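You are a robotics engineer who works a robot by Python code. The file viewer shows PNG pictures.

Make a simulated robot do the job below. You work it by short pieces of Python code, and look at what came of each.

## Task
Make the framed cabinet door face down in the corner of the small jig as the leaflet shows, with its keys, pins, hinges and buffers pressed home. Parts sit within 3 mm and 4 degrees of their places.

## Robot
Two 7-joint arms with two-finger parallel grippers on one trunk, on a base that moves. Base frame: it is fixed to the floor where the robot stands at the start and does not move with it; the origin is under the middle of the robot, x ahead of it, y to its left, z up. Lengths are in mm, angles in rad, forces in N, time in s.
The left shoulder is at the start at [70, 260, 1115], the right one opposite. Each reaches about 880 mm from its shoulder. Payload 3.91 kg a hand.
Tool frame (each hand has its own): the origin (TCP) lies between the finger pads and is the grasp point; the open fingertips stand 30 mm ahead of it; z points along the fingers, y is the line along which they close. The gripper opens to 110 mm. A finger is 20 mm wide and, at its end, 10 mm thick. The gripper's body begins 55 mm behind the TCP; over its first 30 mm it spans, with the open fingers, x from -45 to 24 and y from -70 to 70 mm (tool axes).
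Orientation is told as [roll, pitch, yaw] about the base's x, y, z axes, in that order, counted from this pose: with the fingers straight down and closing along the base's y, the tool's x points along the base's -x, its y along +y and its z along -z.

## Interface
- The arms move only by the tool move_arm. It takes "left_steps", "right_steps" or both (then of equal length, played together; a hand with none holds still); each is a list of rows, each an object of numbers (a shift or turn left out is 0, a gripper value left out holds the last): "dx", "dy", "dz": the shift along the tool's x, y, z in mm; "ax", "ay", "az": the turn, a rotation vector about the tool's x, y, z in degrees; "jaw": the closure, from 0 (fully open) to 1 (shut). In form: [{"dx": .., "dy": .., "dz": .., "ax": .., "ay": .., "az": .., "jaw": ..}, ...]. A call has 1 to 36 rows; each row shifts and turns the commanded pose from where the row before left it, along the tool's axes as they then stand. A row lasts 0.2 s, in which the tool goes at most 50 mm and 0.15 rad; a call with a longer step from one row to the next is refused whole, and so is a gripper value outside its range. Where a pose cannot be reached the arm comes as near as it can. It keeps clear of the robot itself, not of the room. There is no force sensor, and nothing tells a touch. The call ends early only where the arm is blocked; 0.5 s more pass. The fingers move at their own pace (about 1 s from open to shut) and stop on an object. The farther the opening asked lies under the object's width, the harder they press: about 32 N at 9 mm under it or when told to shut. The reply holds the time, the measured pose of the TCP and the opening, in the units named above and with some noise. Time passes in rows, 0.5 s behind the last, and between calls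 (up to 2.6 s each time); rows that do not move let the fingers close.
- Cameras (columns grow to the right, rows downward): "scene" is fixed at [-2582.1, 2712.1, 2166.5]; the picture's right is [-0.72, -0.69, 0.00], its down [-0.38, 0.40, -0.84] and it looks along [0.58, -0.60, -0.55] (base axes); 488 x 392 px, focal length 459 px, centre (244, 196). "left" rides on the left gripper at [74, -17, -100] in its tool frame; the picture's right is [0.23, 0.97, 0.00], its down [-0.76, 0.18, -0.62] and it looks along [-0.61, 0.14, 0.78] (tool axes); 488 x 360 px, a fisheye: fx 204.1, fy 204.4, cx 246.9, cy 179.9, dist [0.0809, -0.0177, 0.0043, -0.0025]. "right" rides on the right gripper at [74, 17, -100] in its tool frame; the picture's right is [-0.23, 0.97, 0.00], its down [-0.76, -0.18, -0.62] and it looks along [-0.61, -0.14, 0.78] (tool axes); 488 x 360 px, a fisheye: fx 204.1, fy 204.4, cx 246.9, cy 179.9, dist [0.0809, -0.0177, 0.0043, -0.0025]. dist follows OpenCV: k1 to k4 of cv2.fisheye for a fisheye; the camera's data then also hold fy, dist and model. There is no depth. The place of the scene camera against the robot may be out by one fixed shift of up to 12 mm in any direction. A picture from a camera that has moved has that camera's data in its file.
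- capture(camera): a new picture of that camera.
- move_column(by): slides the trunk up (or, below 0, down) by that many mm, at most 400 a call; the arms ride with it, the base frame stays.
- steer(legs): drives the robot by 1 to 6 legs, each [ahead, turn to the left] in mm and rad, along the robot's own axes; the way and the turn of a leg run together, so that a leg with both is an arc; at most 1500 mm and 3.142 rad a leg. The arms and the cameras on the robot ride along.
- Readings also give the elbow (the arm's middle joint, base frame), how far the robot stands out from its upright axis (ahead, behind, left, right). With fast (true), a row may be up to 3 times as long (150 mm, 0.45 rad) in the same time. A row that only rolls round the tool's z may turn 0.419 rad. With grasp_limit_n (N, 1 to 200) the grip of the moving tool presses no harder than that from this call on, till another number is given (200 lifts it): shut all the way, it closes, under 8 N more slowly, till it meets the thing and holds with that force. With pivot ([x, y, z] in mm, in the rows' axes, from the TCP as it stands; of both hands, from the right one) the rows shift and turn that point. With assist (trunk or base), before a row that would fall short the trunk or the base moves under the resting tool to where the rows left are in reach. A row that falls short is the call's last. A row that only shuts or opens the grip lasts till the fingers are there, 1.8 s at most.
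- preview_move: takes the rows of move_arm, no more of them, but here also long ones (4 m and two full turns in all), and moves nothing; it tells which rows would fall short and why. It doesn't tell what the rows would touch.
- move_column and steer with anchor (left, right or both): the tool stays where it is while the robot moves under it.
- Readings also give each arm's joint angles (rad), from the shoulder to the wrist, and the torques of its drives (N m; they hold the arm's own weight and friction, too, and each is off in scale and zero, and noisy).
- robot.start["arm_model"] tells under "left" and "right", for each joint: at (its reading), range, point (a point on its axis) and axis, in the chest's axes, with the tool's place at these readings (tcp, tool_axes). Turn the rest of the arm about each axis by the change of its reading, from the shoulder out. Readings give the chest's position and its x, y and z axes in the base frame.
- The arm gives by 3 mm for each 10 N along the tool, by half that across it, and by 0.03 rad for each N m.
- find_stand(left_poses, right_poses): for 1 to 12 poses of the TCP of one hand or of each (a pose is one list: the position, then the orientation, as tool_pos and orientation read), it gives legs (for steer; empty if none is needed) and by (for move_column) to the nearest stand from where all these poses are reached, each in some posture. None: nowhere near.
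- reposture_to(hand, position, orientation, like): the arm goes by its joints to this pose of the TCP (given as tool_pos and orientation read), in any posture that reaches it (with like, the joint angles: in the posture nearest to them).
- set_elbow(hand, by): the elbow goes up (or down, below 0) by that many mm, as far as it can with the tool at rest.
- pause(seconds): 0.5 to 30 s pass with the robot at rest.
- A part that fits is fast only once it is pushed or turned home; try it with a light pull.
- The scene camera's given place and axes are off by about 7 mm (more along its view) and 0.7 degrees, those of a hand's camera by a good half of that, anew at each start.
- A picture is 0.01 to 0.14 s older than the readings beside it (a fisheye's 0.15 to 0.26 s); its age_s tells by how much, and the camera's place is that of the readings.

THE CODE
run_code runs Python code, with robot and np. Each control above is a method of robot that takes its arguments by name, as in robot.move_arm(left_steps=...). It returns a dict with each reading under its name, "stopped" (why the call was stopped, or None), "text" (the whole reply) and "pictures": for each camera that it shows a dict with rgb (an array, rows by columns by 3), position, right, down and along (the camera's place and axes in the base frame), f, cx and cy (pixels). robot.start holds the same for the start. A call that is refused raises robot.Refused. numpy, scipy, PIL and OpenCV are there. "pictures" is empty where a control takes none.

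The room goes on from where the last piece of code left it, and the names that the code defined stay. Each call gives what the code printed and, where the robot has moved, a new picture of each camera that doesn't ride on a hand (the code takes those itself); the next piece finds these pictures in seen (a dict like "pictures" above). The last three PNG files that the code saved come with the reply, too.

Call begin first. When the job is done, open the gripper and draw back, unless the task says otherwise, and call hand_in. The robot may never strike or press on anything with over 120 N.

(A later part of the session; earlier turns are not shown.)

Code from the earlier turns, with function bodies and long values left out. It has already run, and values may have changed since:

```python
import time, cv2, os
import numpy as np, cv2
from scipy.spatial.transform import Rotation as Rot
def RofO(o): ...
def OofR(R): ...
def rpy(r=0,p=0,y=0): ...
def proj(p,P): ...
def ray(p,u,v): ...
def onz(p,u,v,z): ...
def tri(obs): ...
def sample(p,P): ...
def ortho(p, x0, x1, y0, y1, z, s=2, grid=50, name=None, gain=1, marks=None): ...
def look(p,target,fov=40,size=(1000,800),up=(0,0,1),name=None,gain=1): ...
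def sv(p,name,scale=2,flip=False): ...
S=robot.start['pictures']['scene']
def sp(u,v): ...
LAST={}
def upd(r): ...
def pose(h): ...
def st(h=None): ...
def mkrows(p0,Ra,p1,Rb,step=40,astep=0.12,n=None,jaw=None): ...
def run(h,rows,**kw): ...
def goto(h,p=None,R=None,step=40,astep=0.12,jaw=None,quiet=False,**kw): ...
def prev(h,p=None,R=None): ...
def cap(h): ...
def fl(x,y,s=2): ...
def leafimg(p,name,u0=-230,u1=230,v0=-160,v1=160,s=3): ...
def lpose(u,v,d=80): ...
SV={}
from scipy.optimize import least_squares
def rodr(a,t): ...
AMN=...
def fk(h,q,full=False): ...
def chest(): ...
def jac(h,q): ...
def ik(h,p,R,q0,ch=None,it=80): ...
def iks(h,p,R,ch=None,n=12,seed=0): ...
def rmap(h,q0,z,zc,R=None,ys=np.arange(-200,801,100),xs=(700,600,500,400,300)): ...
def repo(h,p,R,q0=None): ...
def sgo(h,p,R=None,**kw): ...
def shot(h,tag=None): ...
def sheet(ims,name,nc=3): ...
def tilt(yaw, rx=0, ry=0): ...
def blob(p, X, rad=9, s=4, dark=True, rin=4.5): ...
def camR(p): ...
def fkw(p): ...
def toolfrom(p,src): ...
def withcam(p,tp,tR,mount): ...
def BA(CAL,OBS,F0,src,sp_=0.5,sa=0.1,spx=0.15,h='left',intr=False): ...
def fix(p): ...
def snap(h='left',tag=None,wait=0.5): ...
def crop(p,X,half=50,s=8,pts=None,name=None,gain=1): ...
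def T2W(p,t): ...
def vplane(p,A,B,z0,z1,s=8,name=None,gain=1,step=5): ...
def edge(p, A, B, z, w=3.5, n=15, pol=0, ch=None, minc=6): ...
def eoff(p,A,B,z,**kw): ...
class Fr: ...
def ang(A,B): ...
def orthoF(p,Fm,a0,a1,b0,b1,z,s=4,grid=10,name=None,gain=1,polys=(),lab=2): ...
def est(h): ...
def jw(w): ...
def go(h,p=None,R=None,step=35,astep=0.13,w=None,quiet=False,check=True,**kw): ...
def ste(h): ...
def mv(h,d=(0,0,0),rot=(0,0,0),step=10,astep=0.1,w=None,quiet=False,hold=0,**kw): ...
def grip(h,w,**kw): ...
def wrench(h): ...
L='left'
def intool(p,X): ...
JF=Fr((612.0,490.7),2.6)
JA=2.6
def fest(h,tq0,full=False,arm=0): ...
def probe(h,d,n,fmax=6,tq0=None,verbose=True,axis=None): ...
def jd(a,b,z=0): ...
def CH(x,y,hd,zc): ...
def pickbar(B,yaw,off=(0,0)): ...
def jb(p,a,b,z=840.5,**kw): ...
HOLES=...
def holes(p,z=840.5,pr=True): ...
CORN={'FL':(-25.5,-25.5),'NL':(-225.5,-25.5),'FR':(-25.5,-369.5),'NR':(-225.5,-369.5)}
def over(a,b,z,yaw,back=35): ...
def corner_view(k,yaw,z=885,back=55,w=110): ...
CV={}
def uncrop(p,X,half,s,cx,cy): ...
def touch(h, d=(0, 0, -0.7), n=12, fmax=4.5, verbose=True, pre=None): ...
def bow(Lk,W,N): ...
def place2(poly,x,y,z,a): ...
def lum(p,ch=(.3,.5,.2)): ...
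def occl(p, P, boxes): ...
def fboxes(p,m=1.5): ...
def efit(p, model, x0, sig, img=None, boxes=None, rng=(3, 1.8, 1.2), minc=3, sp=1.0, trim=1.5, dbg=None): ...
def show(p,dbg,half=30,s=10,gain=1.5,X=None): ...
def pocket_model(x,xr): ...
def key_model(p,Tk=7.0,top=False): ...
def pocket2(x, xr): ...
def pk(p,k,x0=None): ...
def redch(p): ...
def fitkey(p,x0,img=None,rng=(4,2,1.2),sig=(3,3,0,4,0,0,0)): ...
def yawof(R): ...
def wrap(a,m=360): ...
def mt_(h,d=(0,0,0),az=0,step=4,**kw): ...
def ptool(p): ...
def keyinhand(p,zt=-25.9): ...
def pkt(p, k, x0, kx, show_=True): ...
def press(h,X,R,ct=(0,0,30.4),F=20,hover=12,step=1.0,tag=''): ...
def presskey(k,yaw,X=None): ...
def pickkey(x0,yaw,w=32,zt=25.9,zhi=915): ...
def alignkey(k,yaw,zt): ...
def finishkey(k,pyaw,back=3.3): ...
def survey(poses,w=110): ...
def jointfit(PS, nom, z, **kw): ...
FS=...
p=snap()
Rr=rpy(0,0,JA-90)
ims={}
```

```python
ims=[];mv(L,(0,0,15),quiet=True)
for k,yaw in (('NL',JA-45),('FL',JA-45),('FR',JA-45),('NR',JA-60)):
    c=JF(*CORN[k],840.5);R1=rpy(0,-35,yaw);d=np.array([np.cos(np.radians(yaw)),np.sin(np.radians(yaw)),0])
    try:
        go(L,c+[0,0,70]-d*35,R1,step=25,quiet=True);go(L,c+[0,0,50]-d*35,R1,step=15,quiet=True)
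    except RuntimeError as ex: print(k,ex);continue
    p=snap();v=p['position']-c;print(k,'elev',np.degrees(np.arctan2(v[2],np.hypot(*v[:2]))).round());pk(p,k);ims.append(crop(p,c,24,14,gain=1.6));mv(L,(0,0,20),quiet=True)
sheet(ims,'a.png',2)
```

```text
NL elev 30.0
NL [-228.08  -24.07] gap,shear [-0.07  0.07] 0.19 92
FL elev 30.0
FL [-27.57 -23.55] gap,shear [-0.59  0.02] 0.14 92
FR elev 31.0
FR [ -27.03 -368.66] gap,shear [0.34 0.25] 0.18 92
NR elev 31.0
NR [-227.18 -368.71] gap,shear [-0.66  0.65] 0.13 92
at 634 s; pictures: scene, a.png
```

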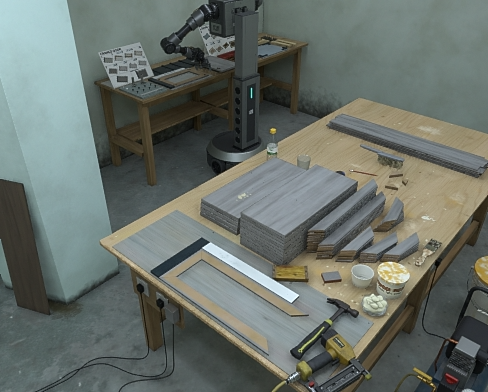

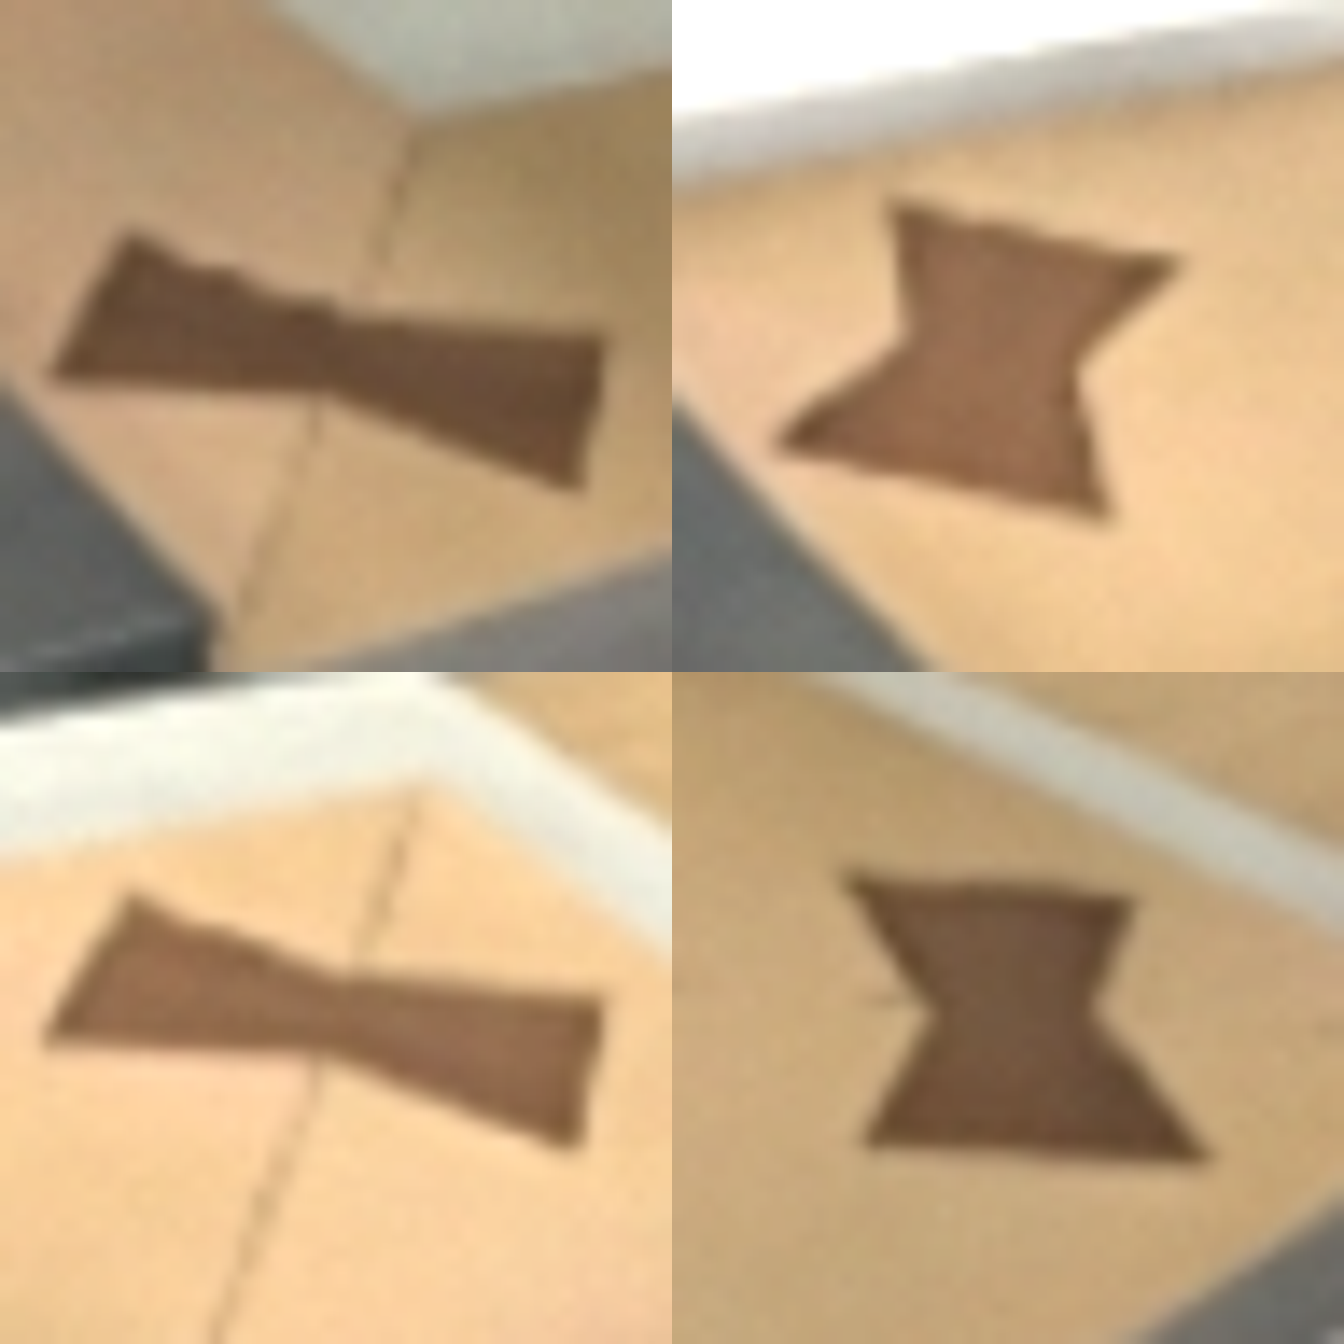

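```python
PP=[]
for P,R in [([480,120,930],rpy(0,-45,-80)),([520,20,960],rpy(0,-20,-90)),([600,30,970],rpy(0,-20,-70))]:
    try: go(L,P,R,step=25);PP.append(snap())
    except RuntimeError as ex: print(ex)
for i,p in enumerate(PP): sv(p,f'p{i}.png',2.5,True)
```

```text
left [480.2 121.1 930.3] [ -0.24 -45.22 -79.91] w 109.4 q [ 0.97  0.8  -1.95  1.98 -0.17 -0.25  0.85] zc 1404.3
left [519.   19.2 959.8] [ -0.   -19.93 -89.98] w 109.4 q [ 1.31  0.26 -1.96  1.85 -0.83 -0.34  1.45] zc 1403.5
left [600.9  31.4 969.6] [ -0.07 -20.24 -69.92] w 109.4 q [ 1.32  0.29 -1.89  1.69 -0.84 -0.32  1.64] zc 1403.7
at 640 s; pictures: scene, p0.png, p1.png, p2.png
```

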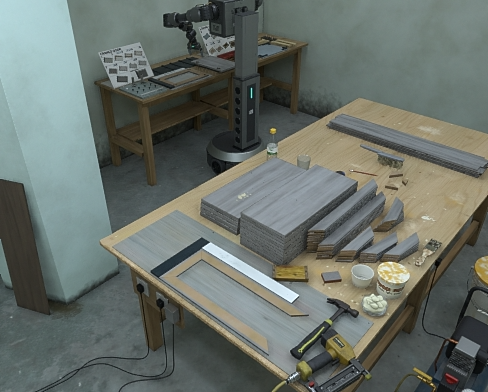

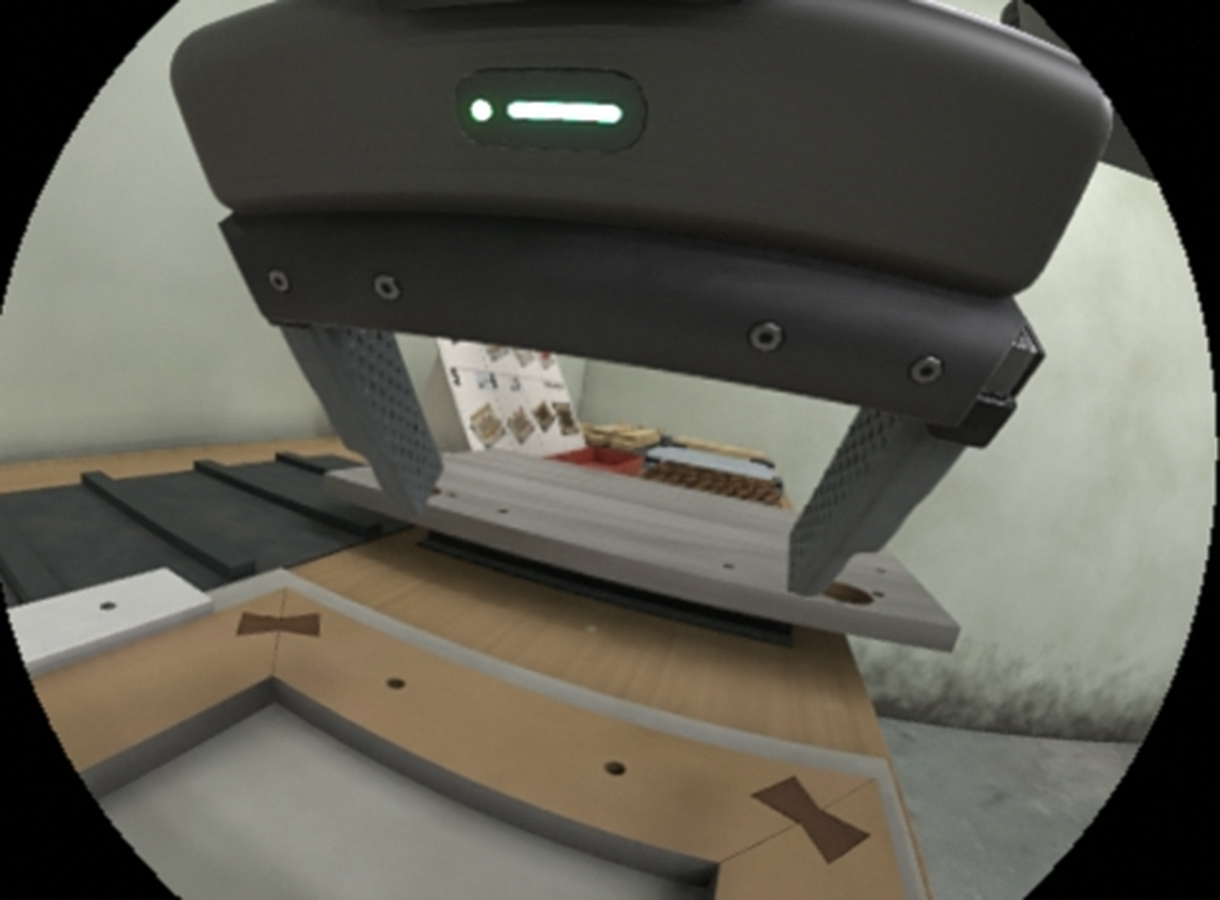

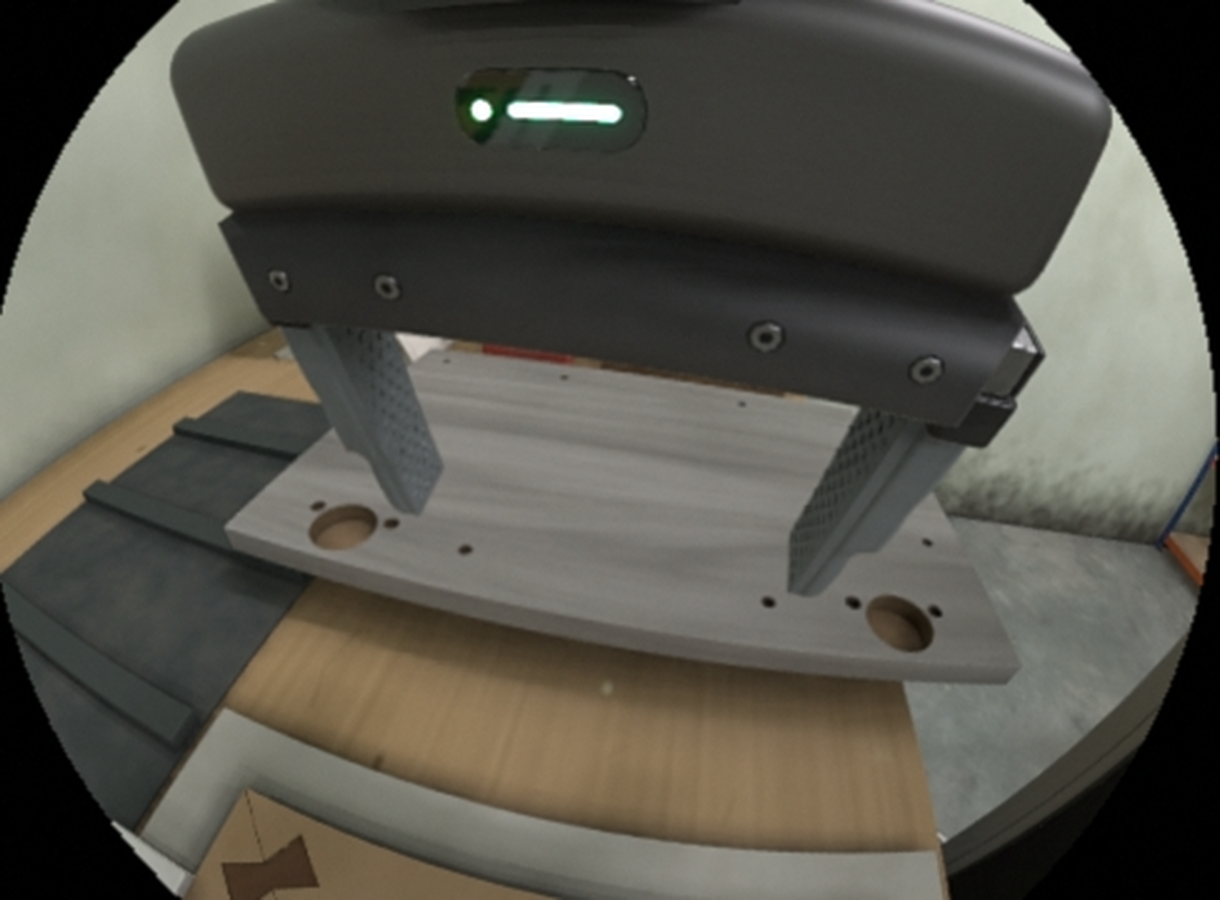

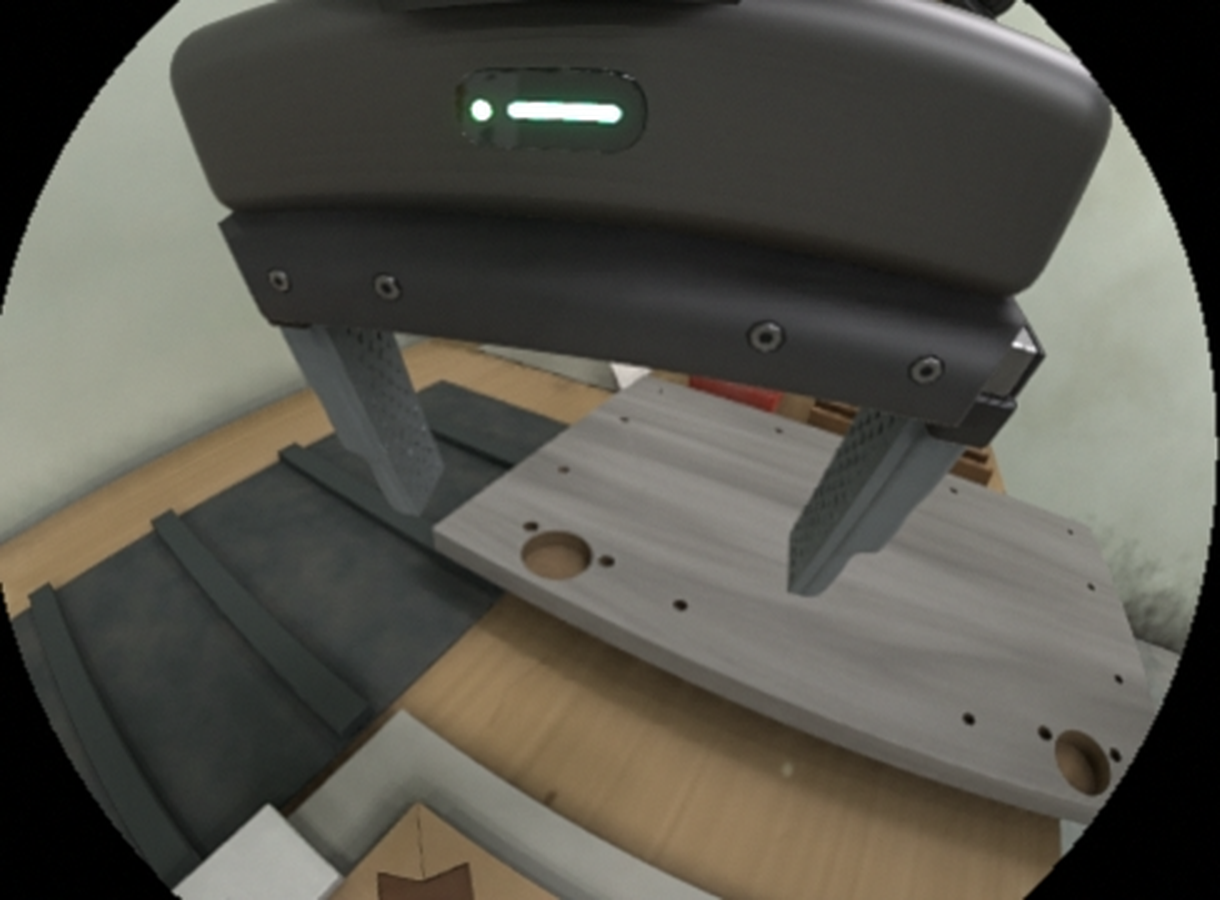

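```python
def f25(i,x,y): return (PP[i],*fl(x,y,2.5))
for nm,o in [('far-left top',[f25(0,327,475),f25(1,226,528),f25(2,434,528)]),('far-left bot',[f25(0,329,490),f25(1,231,547),f25(2,436,548)]),
  ('near-left top',[f25(0,960,628),f25(1,1020,667)]),('near-left bot',[f25(0,952,651),f25(1,1008,684)]),
  ('pin far',[f25(0,503,511),f25(1,465,549),f25(2,680,605)]),('pin near',[f25(0,728,566),f25(1,768,602),f25(2,968,719)]),
  ('pin r far',[f25(1,564,378),f25(2,779,431)]),('pin r near',[f25(1,742,404),f25(2,954,491)])]:
    print(nm,*tri(o))
for nm,xy in (('stand near',(793,646)),('stand far',(418,543))): print(nm,onz(*f25(0,*xy),822.5))
PF=Fr((526,-138),2.6)
ims=[orthoF(p,PF,-230,230,-160,160,868,2.2,grid=20) for p in (PP[2],PP[1])]
sheet(ims,'a.png')
```

```text
far-left top [718.51  -5.58 861.95] [0.65, 0.26, 0.39]
far-left bot [713.26  -1.64 853.58] [2.21, 1.23, 0.99]
near-left top [320.45 -22.37 863.02] [0.18, 0.18]
near-left bot [320.38 -21.35 850.51] [0.82, 0.82]
pin far [590.41 -35.22 863.84] [0.02, 0.56, 0.57]
pin near [449.82 -41.16 863.91] [0.33, 0.72, 0.5]
pin r far [ 597.51 -231.04  866.56] [0.21, 0.21]
pin r near [ 458.46 -241.04  865.07] [0.44, 0.44]
stand near [401.84 -48.75 822.5 ]
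stand far [657.14 -39.22 822.5 ]
at 640 s; pictures: a.png
```

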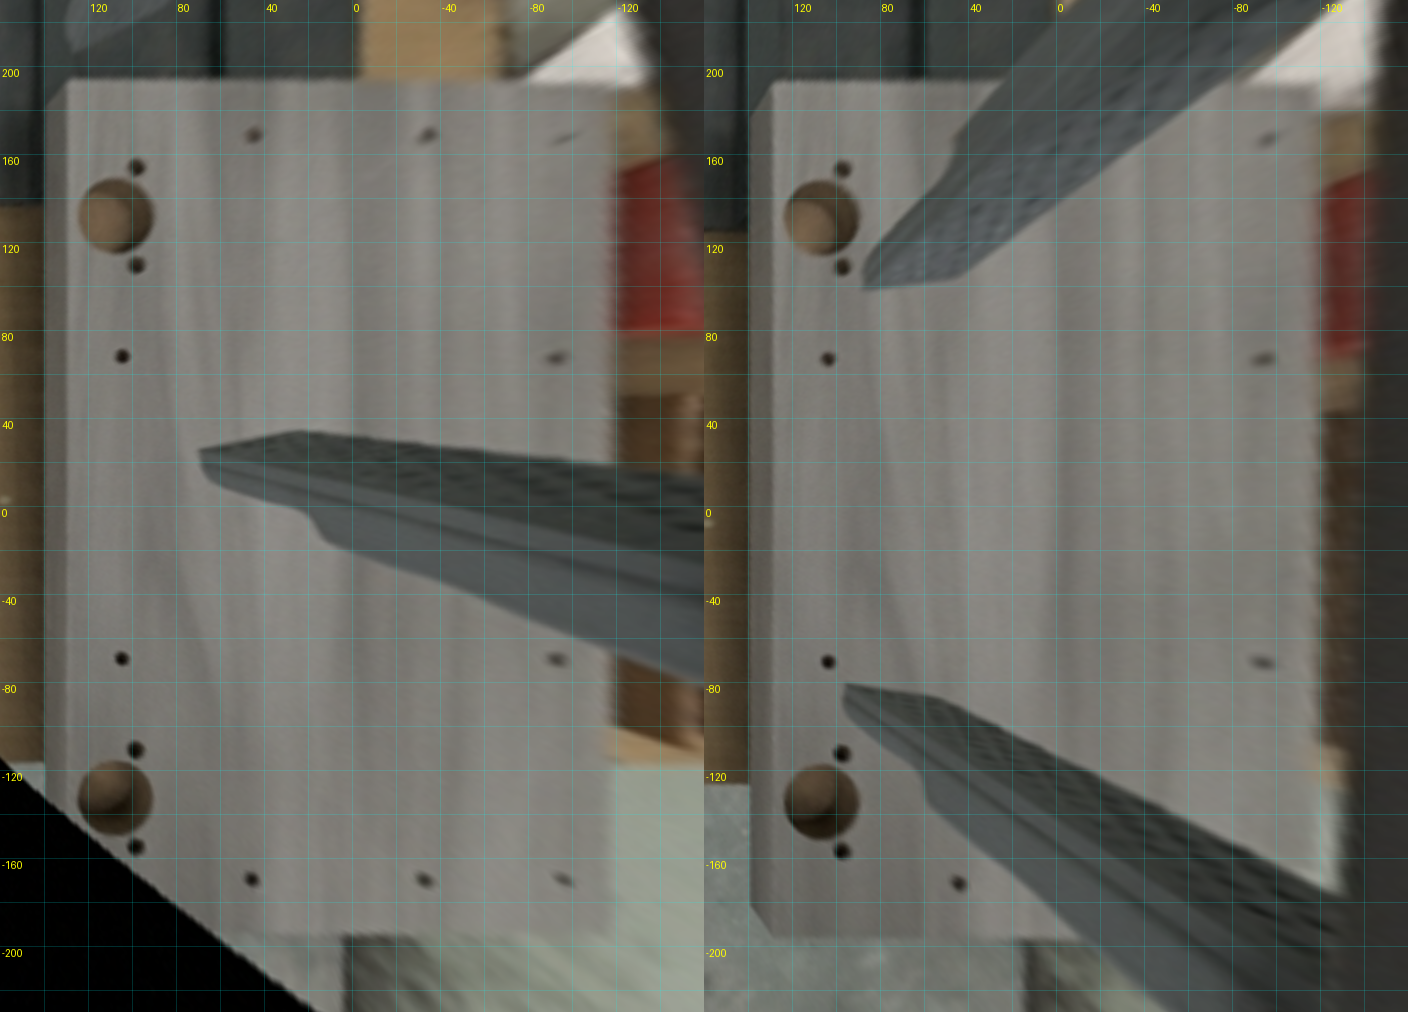

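```python
def RH(hd,pitch=0,roll=0):
    a=np.radians(hd);z=np.array([np.cos(a),np.sin(a),0]);y=np.array([0,0,-1.]);R=np.stack([np.cross(y,z),y,z],1)
    return R@Rot.from_euler('xz',[pitch,roll],degrees=True).as_matrix()
PC=np.array([524.4,-138.1]);PAng=2.45;C1=JF(-222,-252);A1=JA-60
def tcpA(c,a,z): return np.r_[c-159.5*np.array([np.cos(np.radians(a)),np.sin(np.radians(a))]),z]
path=[(tcpA(PC,PAng,858)-[90,4,0],PAng),(tcpA(PC,PAng,858),PAng)]+[(tcpA(PC+(C1-PC)*t,PAng+(A1-PAng)*t,875),PAng+(A1-PAng)*t) for t in (0,.25,.5,.75,1)]+[(tcpA(C1,A1,846),A1),(tcpA(C1,A1,846)-90*RH(A1)[:,2],A1)]
for P,a in path: print(P,round(a,1))
print('table behind',[onz(S,u,v,z).round() for u,v,z in [(360,98,820),(100,242,820),(230,170,820)]],'pillar',onz(S,68,302,0),onz(S,118,270,0))
res=[];t0=time.time()
for bx in (-300,-200,-100):
  for hd in (0,-0.3,-0.6):
    for zc in (1100,1200,1300):
        ch=CH(bx,0,hd,zc);best=None
        for m,q in iks(L,path[1][0],RH(path[1][1]),ch,n=5):
            ms=[];Q=[]
            for P,a in path:
                q,e,m=ik(L,P,RH(a),q,ch,35);ms.append(m if e<2 else -1);Q.append(q)
            if best is None or min(ms)>best[0]: best=(min(ms),ms,Q)
        if best and best[0]>0.1: res.append((bx,hd,zc,best));print(bx,hd,zc,np.array(best[1]),best[2][1],best[2][-2])
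print(time.time()-t0)
```

```text
[ 275.05 -148.92  858.  ] 2.5
[ 365.05 -144.92  858.  ] 2.5
[ 365.05 -144.92  875.  ] 2.5
[338.  -11.8 875. ] -12.5
[321.52 118.98 875.  ] -27.5
[314.63 244.77 875.  ] -42.4
[315.73 363.26 875.  ] -57.4
[315.73 363.26 846.  ] -57.4
[267.24 439.08 846.  ] -57.4
table behind [array([-839., -419.,  820.]), array([-948., 1979.,  820.]), array([-908., 1093.,  820.])] pillar [-338.76 1997.7     0.  ] [-311.97 1610.02    0.  ]
-300 -0.6 1100 [0.13 0.23 0.22 0.3  0.19 0.43 0.42 0.43 0.24] [ 0.35 -0.17 -0.41  1.67  1.13 -0.22  1.13] [-0.72  0.75  1.03  1.51 -0.9   0.83  2.17]
-300 -0.6 1200 [0.17 0.26 0.26 0.56 0.46 0.33 0.36 0.46 0.32] [ 0.29 -0.14 -0.41  1.39  1.08 -0.06  1.44] [-0.69  0.82  0.63  1.26 -0.6   1.03  2.09]
-300 -0.6 1300 [0.14 0.21 0.23 0.63 0.77 0.54 0.59 0.72 0.45] [ 0.33 -0.2  -0.31  0.94  1.03  0.2   1.75] [-0.44  0.85  0.12  0.86 -0.23  1.29  2.17]
8.904612064361572
at 640 s; pictures: none, as the robot has not moved
```

```python
res=[];t0=time.time();q00=np.array([0.3,0,-0.35,1.2,1.0,0,1.5])
for bx in (-380,-300,-220):
 for by in (0,-120,-240):
  for hd in (0,-0.25,-0.5,-0.75):
    for zc in (1200,1280):
        ch=CH(bx,by,hd,zc);q=q00;ms=[];Q=[]
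        for P,a in path:
            q,e,m=ik(L,P,RH(a),q,ch,35);ms.append(m if e<2 else -1);Q.append(q)
            if e>2: break
        if min(ms)>0.25: res.append((bx,by,hd,zc,ms,Q));print(bx,by,hd,zc,np.array(ms),Q[1],Q[-2])
print(time.time()-t0)
```

```text
-380 0 -0.75 1200 [0.29 0.39 0.4  0.66 0.6  0.45 0.4  0.49 0.37] [ 0.34 -0.01 -0.18  1.34  0.97 -0.11  1.51] [-0.66  0.9   0.64  0.91 -0.61  1.21  2.07]
-300 -120 -0.25 1200 [0.27 0.32 0.33 0.67 0.67 0.52 0.7  0.63 0.31] [ 0.33 -0.08 -0.69  1.37  0.98 -0.18  1.57] [ 0.27  1.07 -0.53  0.72 -0.38  1.37  2.25]
7.572535991668701
at 640 s; pictures: none, as the robot has not moved
```

```python
def pm(v,path=path,full=False):
    ch=CH(*v);q=q00;ms=[];Q=[]
    for P,a in path:
        q,e,m=ik(L,P,RH(a),q,ch,35);ms.append(m if e<2 else -e/100);Q.append(q)
    return (ms,Q) if full else min(ms)
best=np.array([-300,-120,-0.25,1200.]);bs=pm(best);rs=np.random.RandomState(0)
for i in range(160):
    v=best+rs.randn(4)*[30,30,0.08,30];s_=pm(v)
    if s_>bs: best,bs=v,s_
print(best,bs);ms,Q=pm(best,full=True)
for q,m in zip(Q,ms):
    c,Rc=CH(*best);_,_,P_,_=fk(L,q,True);print(q,round(m,2),'elbow',(c+Rc@P_[3]).round(),'j5',(c+Rc@P_[4]).round())
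```

```text
[-235.73 -164.76   -0.19 1171.34] 0.3032238571374531
[-0.06 -0.1  -0.77  1.91  1.   -0.11  1.2 ] 0.3 elbow [-127.   20.  796.] j5 [   8. -163.  850.]
[ 0.16 -0.05 -0.71  1.71  0.97 -0.22  1.37] 0.35 elbow [-43.  22. 803.] j5 [ 100. -160.  841.]
[ 0.17 -0.06 -0.71  1.75  0.99 -0.26  1.32] 0.34 elbow [-39.  20. 804.] j5 [ 101. -161.  856.]
[-0.01  0.49 -0.6   2.08  0.64 -0.4   1.76] 0.44 elbow [-64. 231. 828.] j5 [ 84.  50. 845.]
[-0.23  1.   -0.43  2.02  0.42 -0.04  2.36] 0.5 elbow [-80. 388. 957.] j5 [ 85. 244. 873.]
[-0.48  1.11  0.01  1.67  0.13  0.6   2.58] 0.42 elbow [-103.  419. 1007.] j5 [102. 389. 898.]
[-0.07  1.2  -0.18  1.01 -0.37  1.32  2.34] 0.66 elbow [ -32.  418. 1027.] j5 [159. 512. 929.]
[ 0.06  1.16 -0.34  0.88 -0.43  1.38  2.24] 0.63 elbow [ -14.  407. 1013.] j5 [166. 510. 906.]
[ 0.13  1.17 -0.53  0.56 -0.23  1.7   2.37] 0.3 elbow [  -7.  405. 1015.] j5 [124. 561. 900.]
at 640 s; pictures: none, as the robot has not moved
```

```python
go(L,[560,200,1060],rpy(0,-10,-60),step=30)
r=upd(robot.steer(legs=[[-150,0]]));print(r['stopped'],r['robot x, y, heading'])
def drive_to(x,y,hd,back=None):
    bx,by,bh=LAST['robot x, y, heading'];d=np.array([x-bx,y-by]);a=np.arctan2(d[1],d[0]);Ld=np.linalg.norm(d)
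    if back is None: back=abs(wrap(a-bh,2*np.pi))>np.pi/2
    if back: a+=np.pi;Ld=-Ld
    r=upd(robot.steer(legs=[[0,float(wrap(a-bh,2*np.pi))],[float(Ld),0]]));print(r['stopped'],r['robot x, y, heading'])
    r=upd(robot.steer(legs=[[0,float(wrap(hd-LAST['robot x, y, heading'][2],2*np.pi))]]));print(r['stopped'],r['robot x, y, heading'])
drive_to(-250,-155,-0.2);st()
```

```text
left [ 558.5  200.1 1060.4] [  0.22  -9.98 -59.95] w 109.4 q [ 1.58  0.64 -1.92  2.13 -1.11 -0.25  1.96] zc 1403.5
None [-30.6, 1.1, -0.003]
None [-253.0, -155.0, 0.618]
None [-253.2, -156.2, -0.206]
left [ 215.9  -45.5 1060.9] [  0.29 -10.03 -71.22] w 109.4 q [ 1.58  0.64 -1.92  2.13 -1.11 -0.25  1.96] t 650.0
right [  83.4 -652.5 1091. ] [  0.    -5.1  -11.86] w 109.6 q [ 1.75  1.12 -2.02  2.08 -1.23 -0.14  2.5 ] t 650.0
at 650 s; pictures: scene
```

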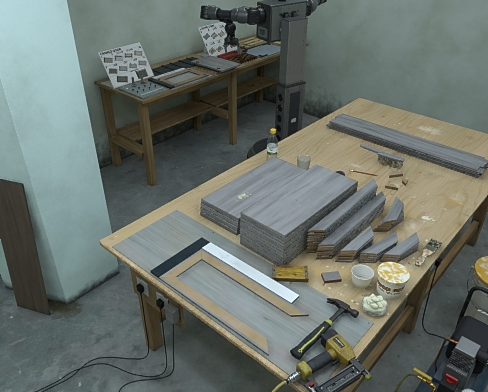

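```python
repo(L,[235,-120,1085],RH(PAng),np.array([-0.1,-0.05,-0.77,1.95,1.0,-0.11,1.2]))
r=upd(robot.move_column(by=1185-LAST['chest position'][2]));print(r['stopped']);st()
go(L,[240,-150,850],RH(PAng),w=60,step=20)
p=snap(tag='pa1');sv(p,'a.png',2.5)
look(p,[340,-146,848],90,name='b.png',gain=1.4);
```

```text
ik [-0.14 -0.06 -0.75  1.99  0.98 -0.08  1.2 ] 0.0 0.34
Traceback (most recent call last):
  File "code97", line 2, in <module>
    repo(L,[235,-120,1085],RH(PAng),np.array([-0.1,-0.05,-0.77,1.95,1.0,-0.11,1.2]))
    ~~~~^^^^^^^^^^^^^^^^^^^^^^^^^^^^^^^^^^^^^^^^^^^^^^^^^^^^^^^^^^^^^^^^^^^^^^^^^^^^
  File "code14", line 5, in repo
    r=upd(robot.reposture_to(hand=h,position=[float(v) for v in p],orientation=[float(v) for v in OofR(R)],like=[float(v) for v in q]))
          ~~~~~~~~~~~~~~~~~~^^^^^^^^^^^^^^^^^^^^^^^^^^^^^^^^^^^^^^^^^^^^^^^^^^^^^^^^^^^^^^^^^^^^^^^^^^^^^^^^^^^^^^^^^^^^^^^^^^^^^^^^^^
Refused: it found no way there; nothing moved
at 650 s; pictures: scene
```

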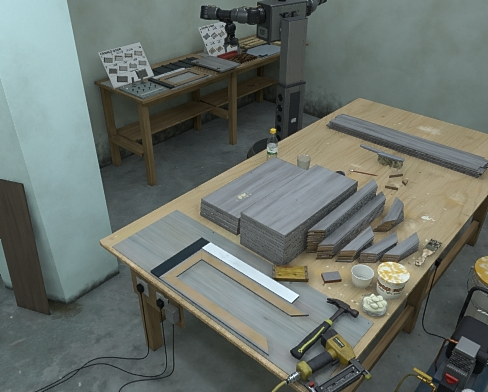

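```python
ok=False
for P,a,q0 in [([300,120,1085],-27,[-0.23,1.0,-0.43,2.02,0.42,-0.04,2.36]),([300,0,1085],-12,[0,0.5,-0.6,2.08,0.64,-0.4,1.76]),([300,120,1000],-10,[0,0.6,-0.5,1.6,0.6,0,2.0])]:
    print(prev(L,P,RH(a)))
    if not ok:
        try: repo(L,P,RH(a),np.array(q0));ok=True;break
        except robot.Refused as ex: print(ex)
```

```text
every row is in reach
ik [-0.28  0.9  -0.34  1.98  0.36  0.    2.29] 0.0 0.53
left [ 299.5  120.5 1084.8] [-89.78   0.06  63.14] w 109.4 q [-0.28  0.92 -0.36  1.98  0.38  0.    2.3 ] t 654.3
at 654 s; pictures: scene
```

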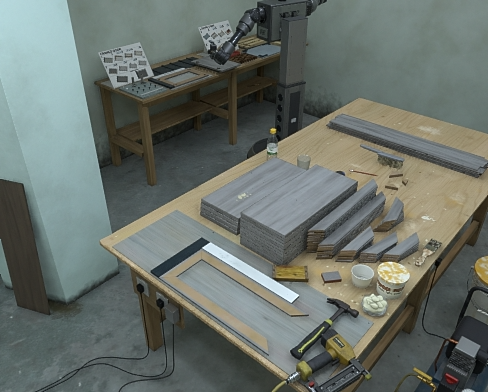

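```python
dz=LAST['chest position'][2]-1185;print(dz)
def marg(h): q=np.array(LAST[h+'_joint angles']);rg=AMN[h]['rg'];return np.minimum(q-rg[:,0],rg[:,1]-q).min().round(2)
for i in (3,2,0,1,2,3,4,5,6,7,8,7,5,3,2,0):
    P,a=path[i]
    try: go(L,P+[0,0,dz],RH(a),step=25,astep=0.08,w=60);print('   ',i,marg(L),LAST['left_elbow'])
    except RuntimeError as ex: print(i,ex);break
```

```text
219.0999999999999
left [ 338.4  -13.5 1095.1] [-90.06  -0.09  77.59] w 74.2 q [-0.01  0.4  -0.5   2.    0.53 -0.36  1.76] zc 1404.1
    3 0.51 [-83.7, 210.8, 1049.0]
left [ 364.3 -144.3 1094.8] [-90.     0.02  92.31] w 59.5 q [ 0.16 -0.12 -0.59  1.68  0.86 -0.2   1.34] zc 1404.8
    2 0.29 [-61.3, 8.6, 1039.3]
left [ 275.6 -148.8 1077.1] [-90.02  -0.    92.24] w 59.5 q [-0.04 -0.12 -0.71  1.83  0.94 -0.09  1.25] zc 1403.0
    0 0.28 [-139.0, 17.6, 1030.5]
left [ 365.7 -144.8 1077.5] [-90.11   0.1   92.89] w 59.5 q [ 0.15 -0.12 -0.59  1.62  0.86 -0.15  1.38] zc 1404.9
    1 0.28 [-65.0, 4.8, 1039.6]
left [ 365.  -144.3 1093.6] [-90.19   0.04  92.35] w 59.5 q [ 0.16 -0.12 -0.59  1.67  0.86 -0.19  1.34] zc 1404.9
    2 0.28 [-61.5, 5.8, 1038.1]
left [ 337.3  -12.7 1093.8] [-89.65   0.01  77.33] w 59.5 q [-0.02  0.41 -0.5   2.    0.52 -0.36  1.76] zc 1404.1
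    3 0.51 [-85.1, 213.5, 1050.3]
left [ 322.   120.2 1094.1] [-90.04   0.07  62.35] w 59.5 q [-0.21  0.91 -0.34  1.95  0.31 -0.01  2.33] zc 1403.5
    4 0.56 [-95.0, 375.7, 1163.0]
left [ 315.2  244.4 1094.2] [-89.93   0.1   47.72] w 59.5 q [-0.36  1.15 -0.19  1.61  0.26  0.59  2.63] zc 1403.5
    5 0.37 [-93.1, 422.9, 1241.8]
left [ 317.1  363.7 1095.5] [-90.15  -0.35  32.75] w 59.5 q [ 0.01  1.18 -0.39  0.96  0.04  1.33  2.63] zc 1403.5
    6 0.37 [-34.3, 417.5, 1245.7]
left [ 314.5  362.4 1064.6] [-90.01   0.18  32.39] w 59.5 q [ 0.11  1.13 -0.51  0.84  0.02  1.39  2.58] zc 1403.5
    7 0.42 [-20.8, 402.7, 1233.0]
left [ 267.1  440.6 1064. ] [-90.01   0.08  32.52] w 59.5 q [ 0.23  1.09 -0.61  0.42  0.01  1.75  2.58] zc 1403.5
    8 0.26 [-0.8, 393.8, 1223.3]
left [ 315.2  363.  1064.9] [-89.98  -0.41  32.92] w 59.5 q [ 0.1   1.13 -0.47  0.86 -0.04  1.38  2.53] zc 1403.5
    7 0.47 [-21.4, 407.1, 1233.0]
left [ 315.4  244.3 1094.6] [-89.62   0.03  47.23] w 59.5 q [-0.37  1.1  -0.1   1.61  0.14  0.61  2.57] zc 1405.3
    5 0.43 [-98.9, 416.9, 1232.0]
left [ 338.   -12.3 1094.9] [-90.1    0.03  77.61] w 59.5 q [-0.04  0.35 -0.43  2.    0.46 -0.35  1.74] zc 1404.1
    3 0.51 [-97.5, 195.5, 1044.2]
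left [ 365.4 -144.7 1094.5] [-90.04   0.34  92.46] w 59.5 q [ 0.15 -0.14 -0.55  1.68  0.83 -0.18  1.32] zc 1404.2
    2 0.26 [-67.3, -1.7, 1039.2]
left [ 274.2 -148.  1078. ] [-89.72  -0.08  92.46] w 59.5 q [-0.03 -0.12 -0.72  1.83  0.96 -0.1   1.25] zc 1404.0
    0 0.28 [-135.5, 17.1, 1028.2]
at 679 s; pictures: scene
```

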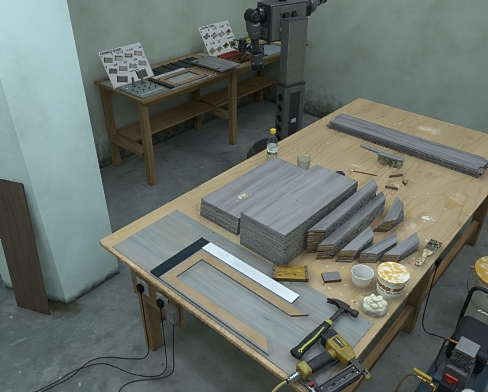

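```python
go(L,[255,-149.5,1077],RH(PAng),step=20)
r=upd(robot.move_column(by=-219));print(r['stopped']);st()
go(L,[265,-149,858],RH(PAng),step=15)
p=snap(tag='pa1');look(p,[360,-170,848],100,name='a.png',gain=1.4);
go(L,[265,-149,825],RH(PAng),step=15)
p=snap(tag='pa2');look(p,[360,-170,838],100,name='b.png',gain=1.8);
```

```text
left [ 254.9 -149.7 1076.7] [-90.41  -0.01  92.53] w 59.5 q [-0.07 -0.12 -0.74  1.85  0.97 -0.05  1.24] zc 1404.0
None
left [ 255.2 -150.6  858.5] [-90.41   0.06  92.48] w 59.5 q [-0.07 -0.11 -0.76  1.85  0.99 -0.06  1.24] t 683.3
right [  83.4 -654.2  874. ] [  0.    -5.1  -11.86] w 109.6 q [ 1.76  1.12 -2.02  2.08 -1.23 -0.13  2.5 ] t 683.3
left [ 265.6 -149.9  858.1] [-89.72  -0.03  92.48] w 59.5 q [-0.05 -0.12 -0.74  1.84  0.98 -0.08  1.24] zc 1184.2
left [ 265.  -148.2  824.3] [-89.79  -0.09  92.61] w 59.5 q [-0.06 -0.1  -0.72  1.74  0.96 -0.02  1.34] zc 1184.2
at 686 s; pictures: scene, a.png, b.png
```

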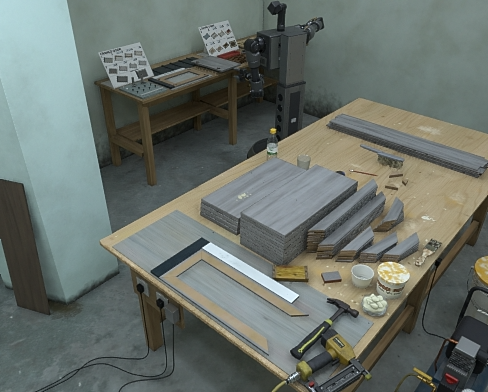

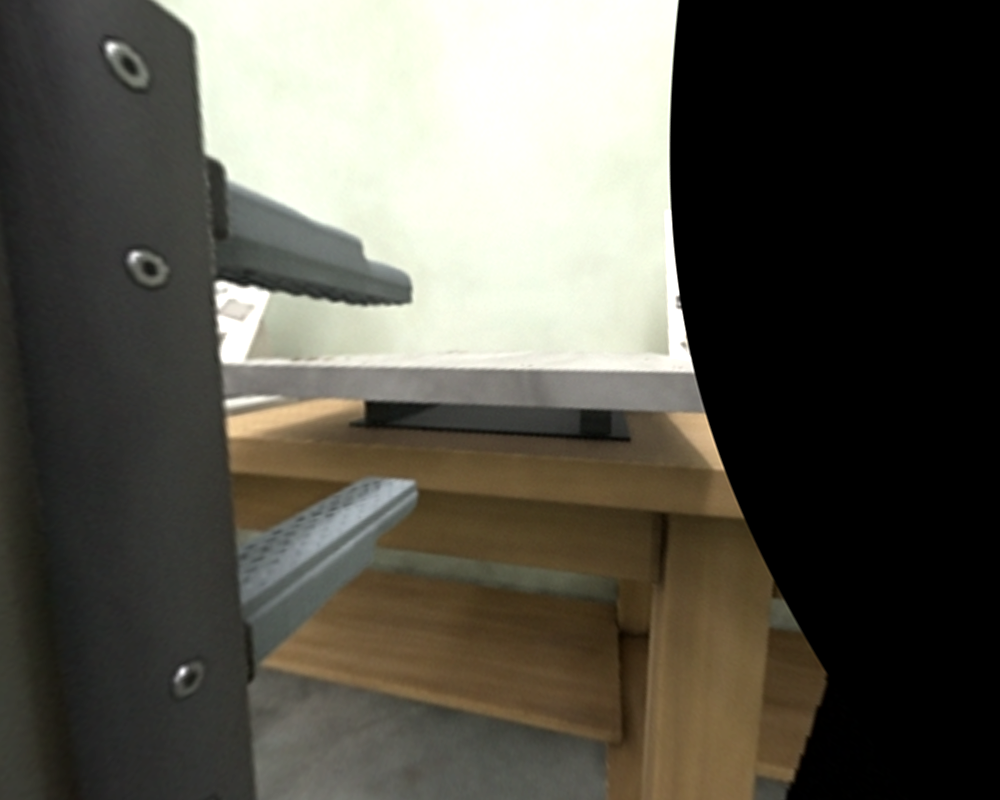

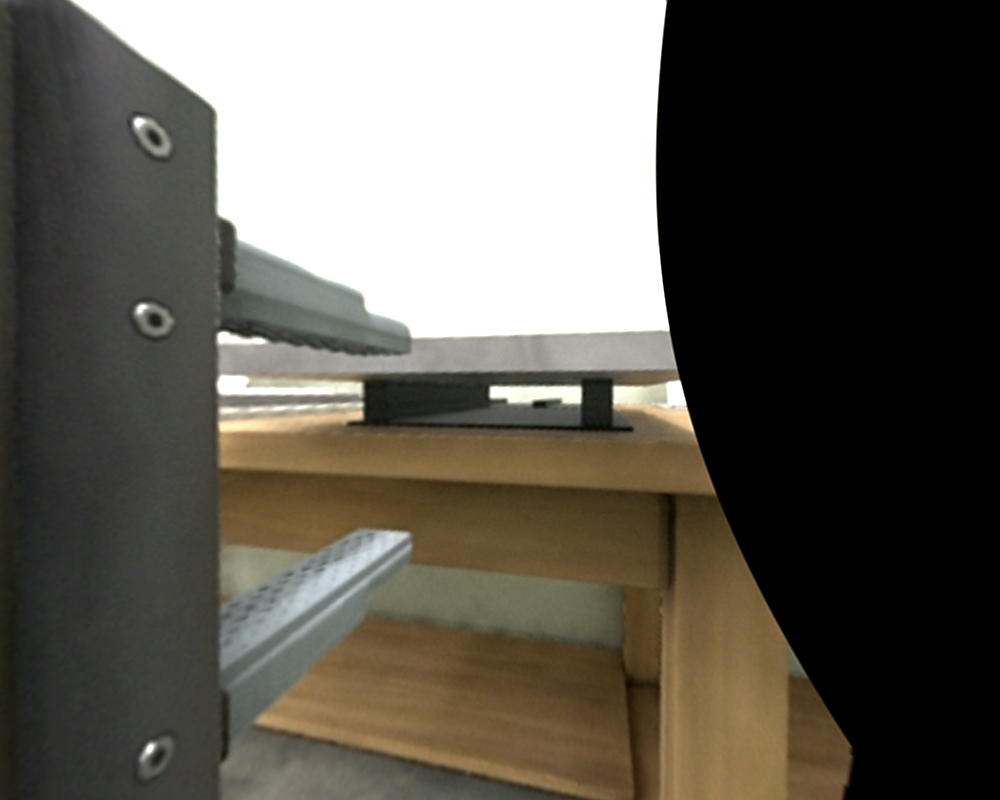

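```python
PF=Fr(PC,PAng)
ims=[vplane(SV[k],PF(-197.5,60),PF(-197.5,-140),840,875,7,gain=1.3,step=2) for k in ('pa1','pa2')]
sheet(ims,'a.png',1)
lk=look(SV['pa1'],[360,-170,848],100);lk2=look(SV['pa2'],[360,-170,838],100)
print(JF.inv(onz(lk,500,455,822.5)),JF.inv(onz(lk,300,445,822.5)))
go(L,[290,-148,858],RH(PAng),step=10,w=26)
p=snap();look(p,[330,-146,858],50,name='b.png',gain=1.4);
```

```text
[-288.32 -650.23] [-294.14 -543.85]
left [ 289.1 -148.4  857.6] [-90.08  -0.11  92.48] w 29.6 q [-0.   -0.12 -0.7   1.8   0.95 -0.1   1.27] zc 1184.2
at 688 s; pictures: scene, a.png, b.png
```

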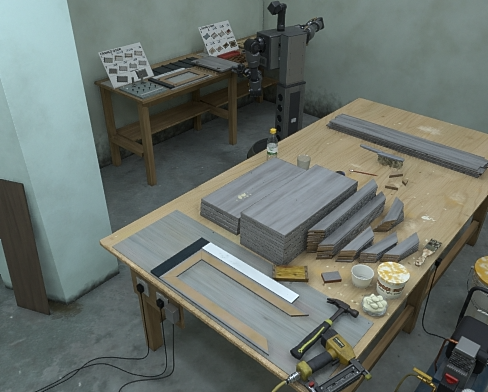

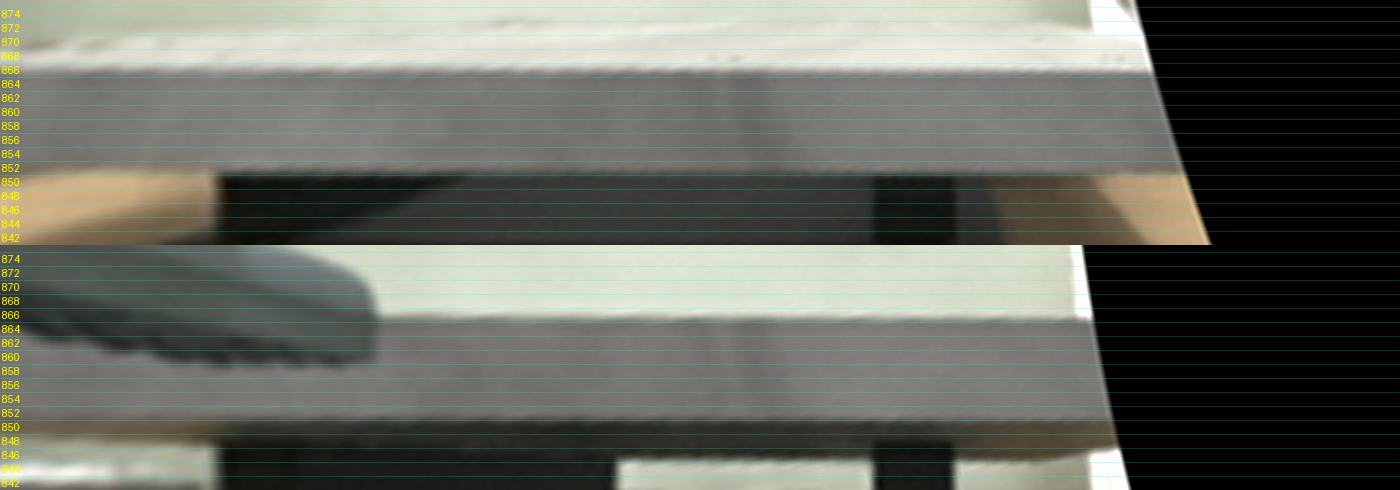

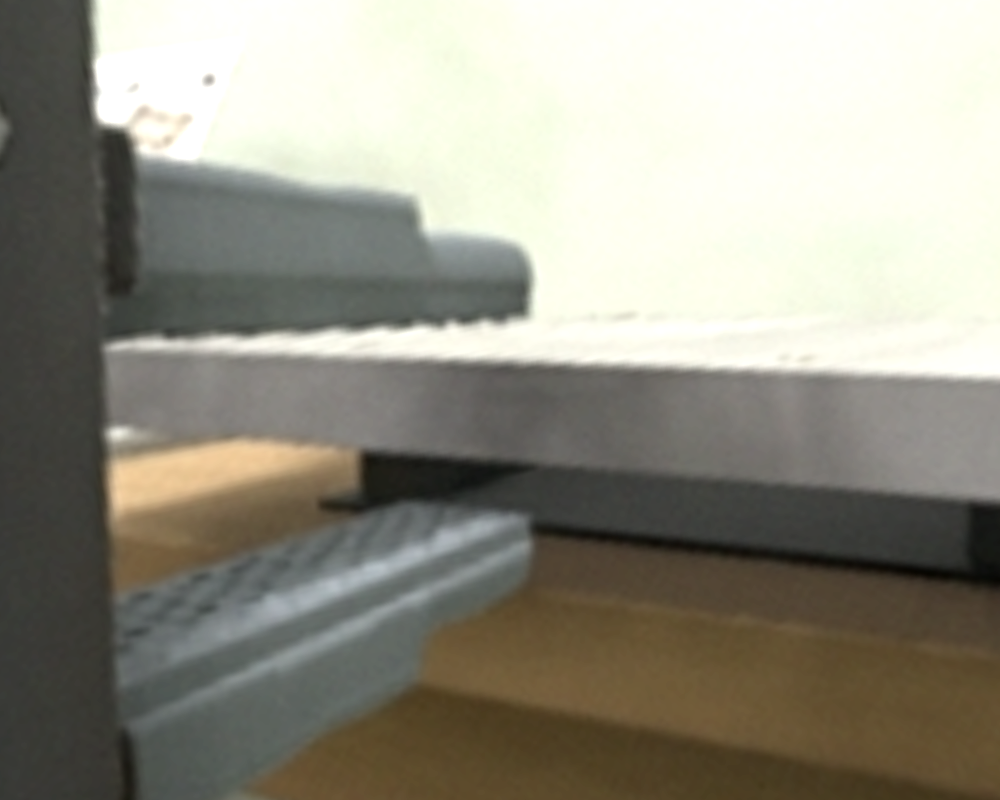

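```python
grip(L,24)
Rg=RH(PAng)
go(L,PF(-197.5-35,0,857.5),Rg,step=5)
tq=np.array(LAST['left_joint torques'])
go(L,PF(-197.5+5,0,857.5),Rg,step=6);print(fest(L,tq))
go(L,PF(-197.5+40,0,857.5),Rg,step=6);print(fest(L,tq))
go(L,PF(-197.5+45,0,857.5),Rg,step=3);print(fest(L,tq))
p=snap();look(p,T2W(p,[10,0,-30]),90,name='a.png',gain=1.4);print(PF.inv(p['TP']))
```

```text
grip 23.5
left [ 292.1 -147.4  858.6] [-90.4    0.25  92.45] w 23.5 q [ 0.   -0.11 -0.69  1.79  0.94 -0.1   1.28] zc 1184.2
left [ 331.2 -146.2  857.8] [-90.04  -0.09  92.49] w 23.5 q [ 0.09 -0.1  -0.65  1.71  0.92 -0.14  1.34] zc 1184.2
[-4.21 -0.56  0.03]
left [ 368.8 -144.5  856.6] [-90.08  -0.1   92.54] w 23.5 q [ 0.17 -0.11 -0.6   1.61  0.87 -0.16  1.4 ] zc 1184.2
[-8.35 -0.25 -0.38]
left [ 370.2 -144.8  857.5] [-89.77   0.18  91.97] w 23.5 q [ 0.17 -0.1  -0.6   1.62  0.86 -0.18  1.4 ] zc 1184.2
[-8.49 -0.44 -0.89]
[-152.69    0.74]
at 695 s; pictures: scene, a.png
```

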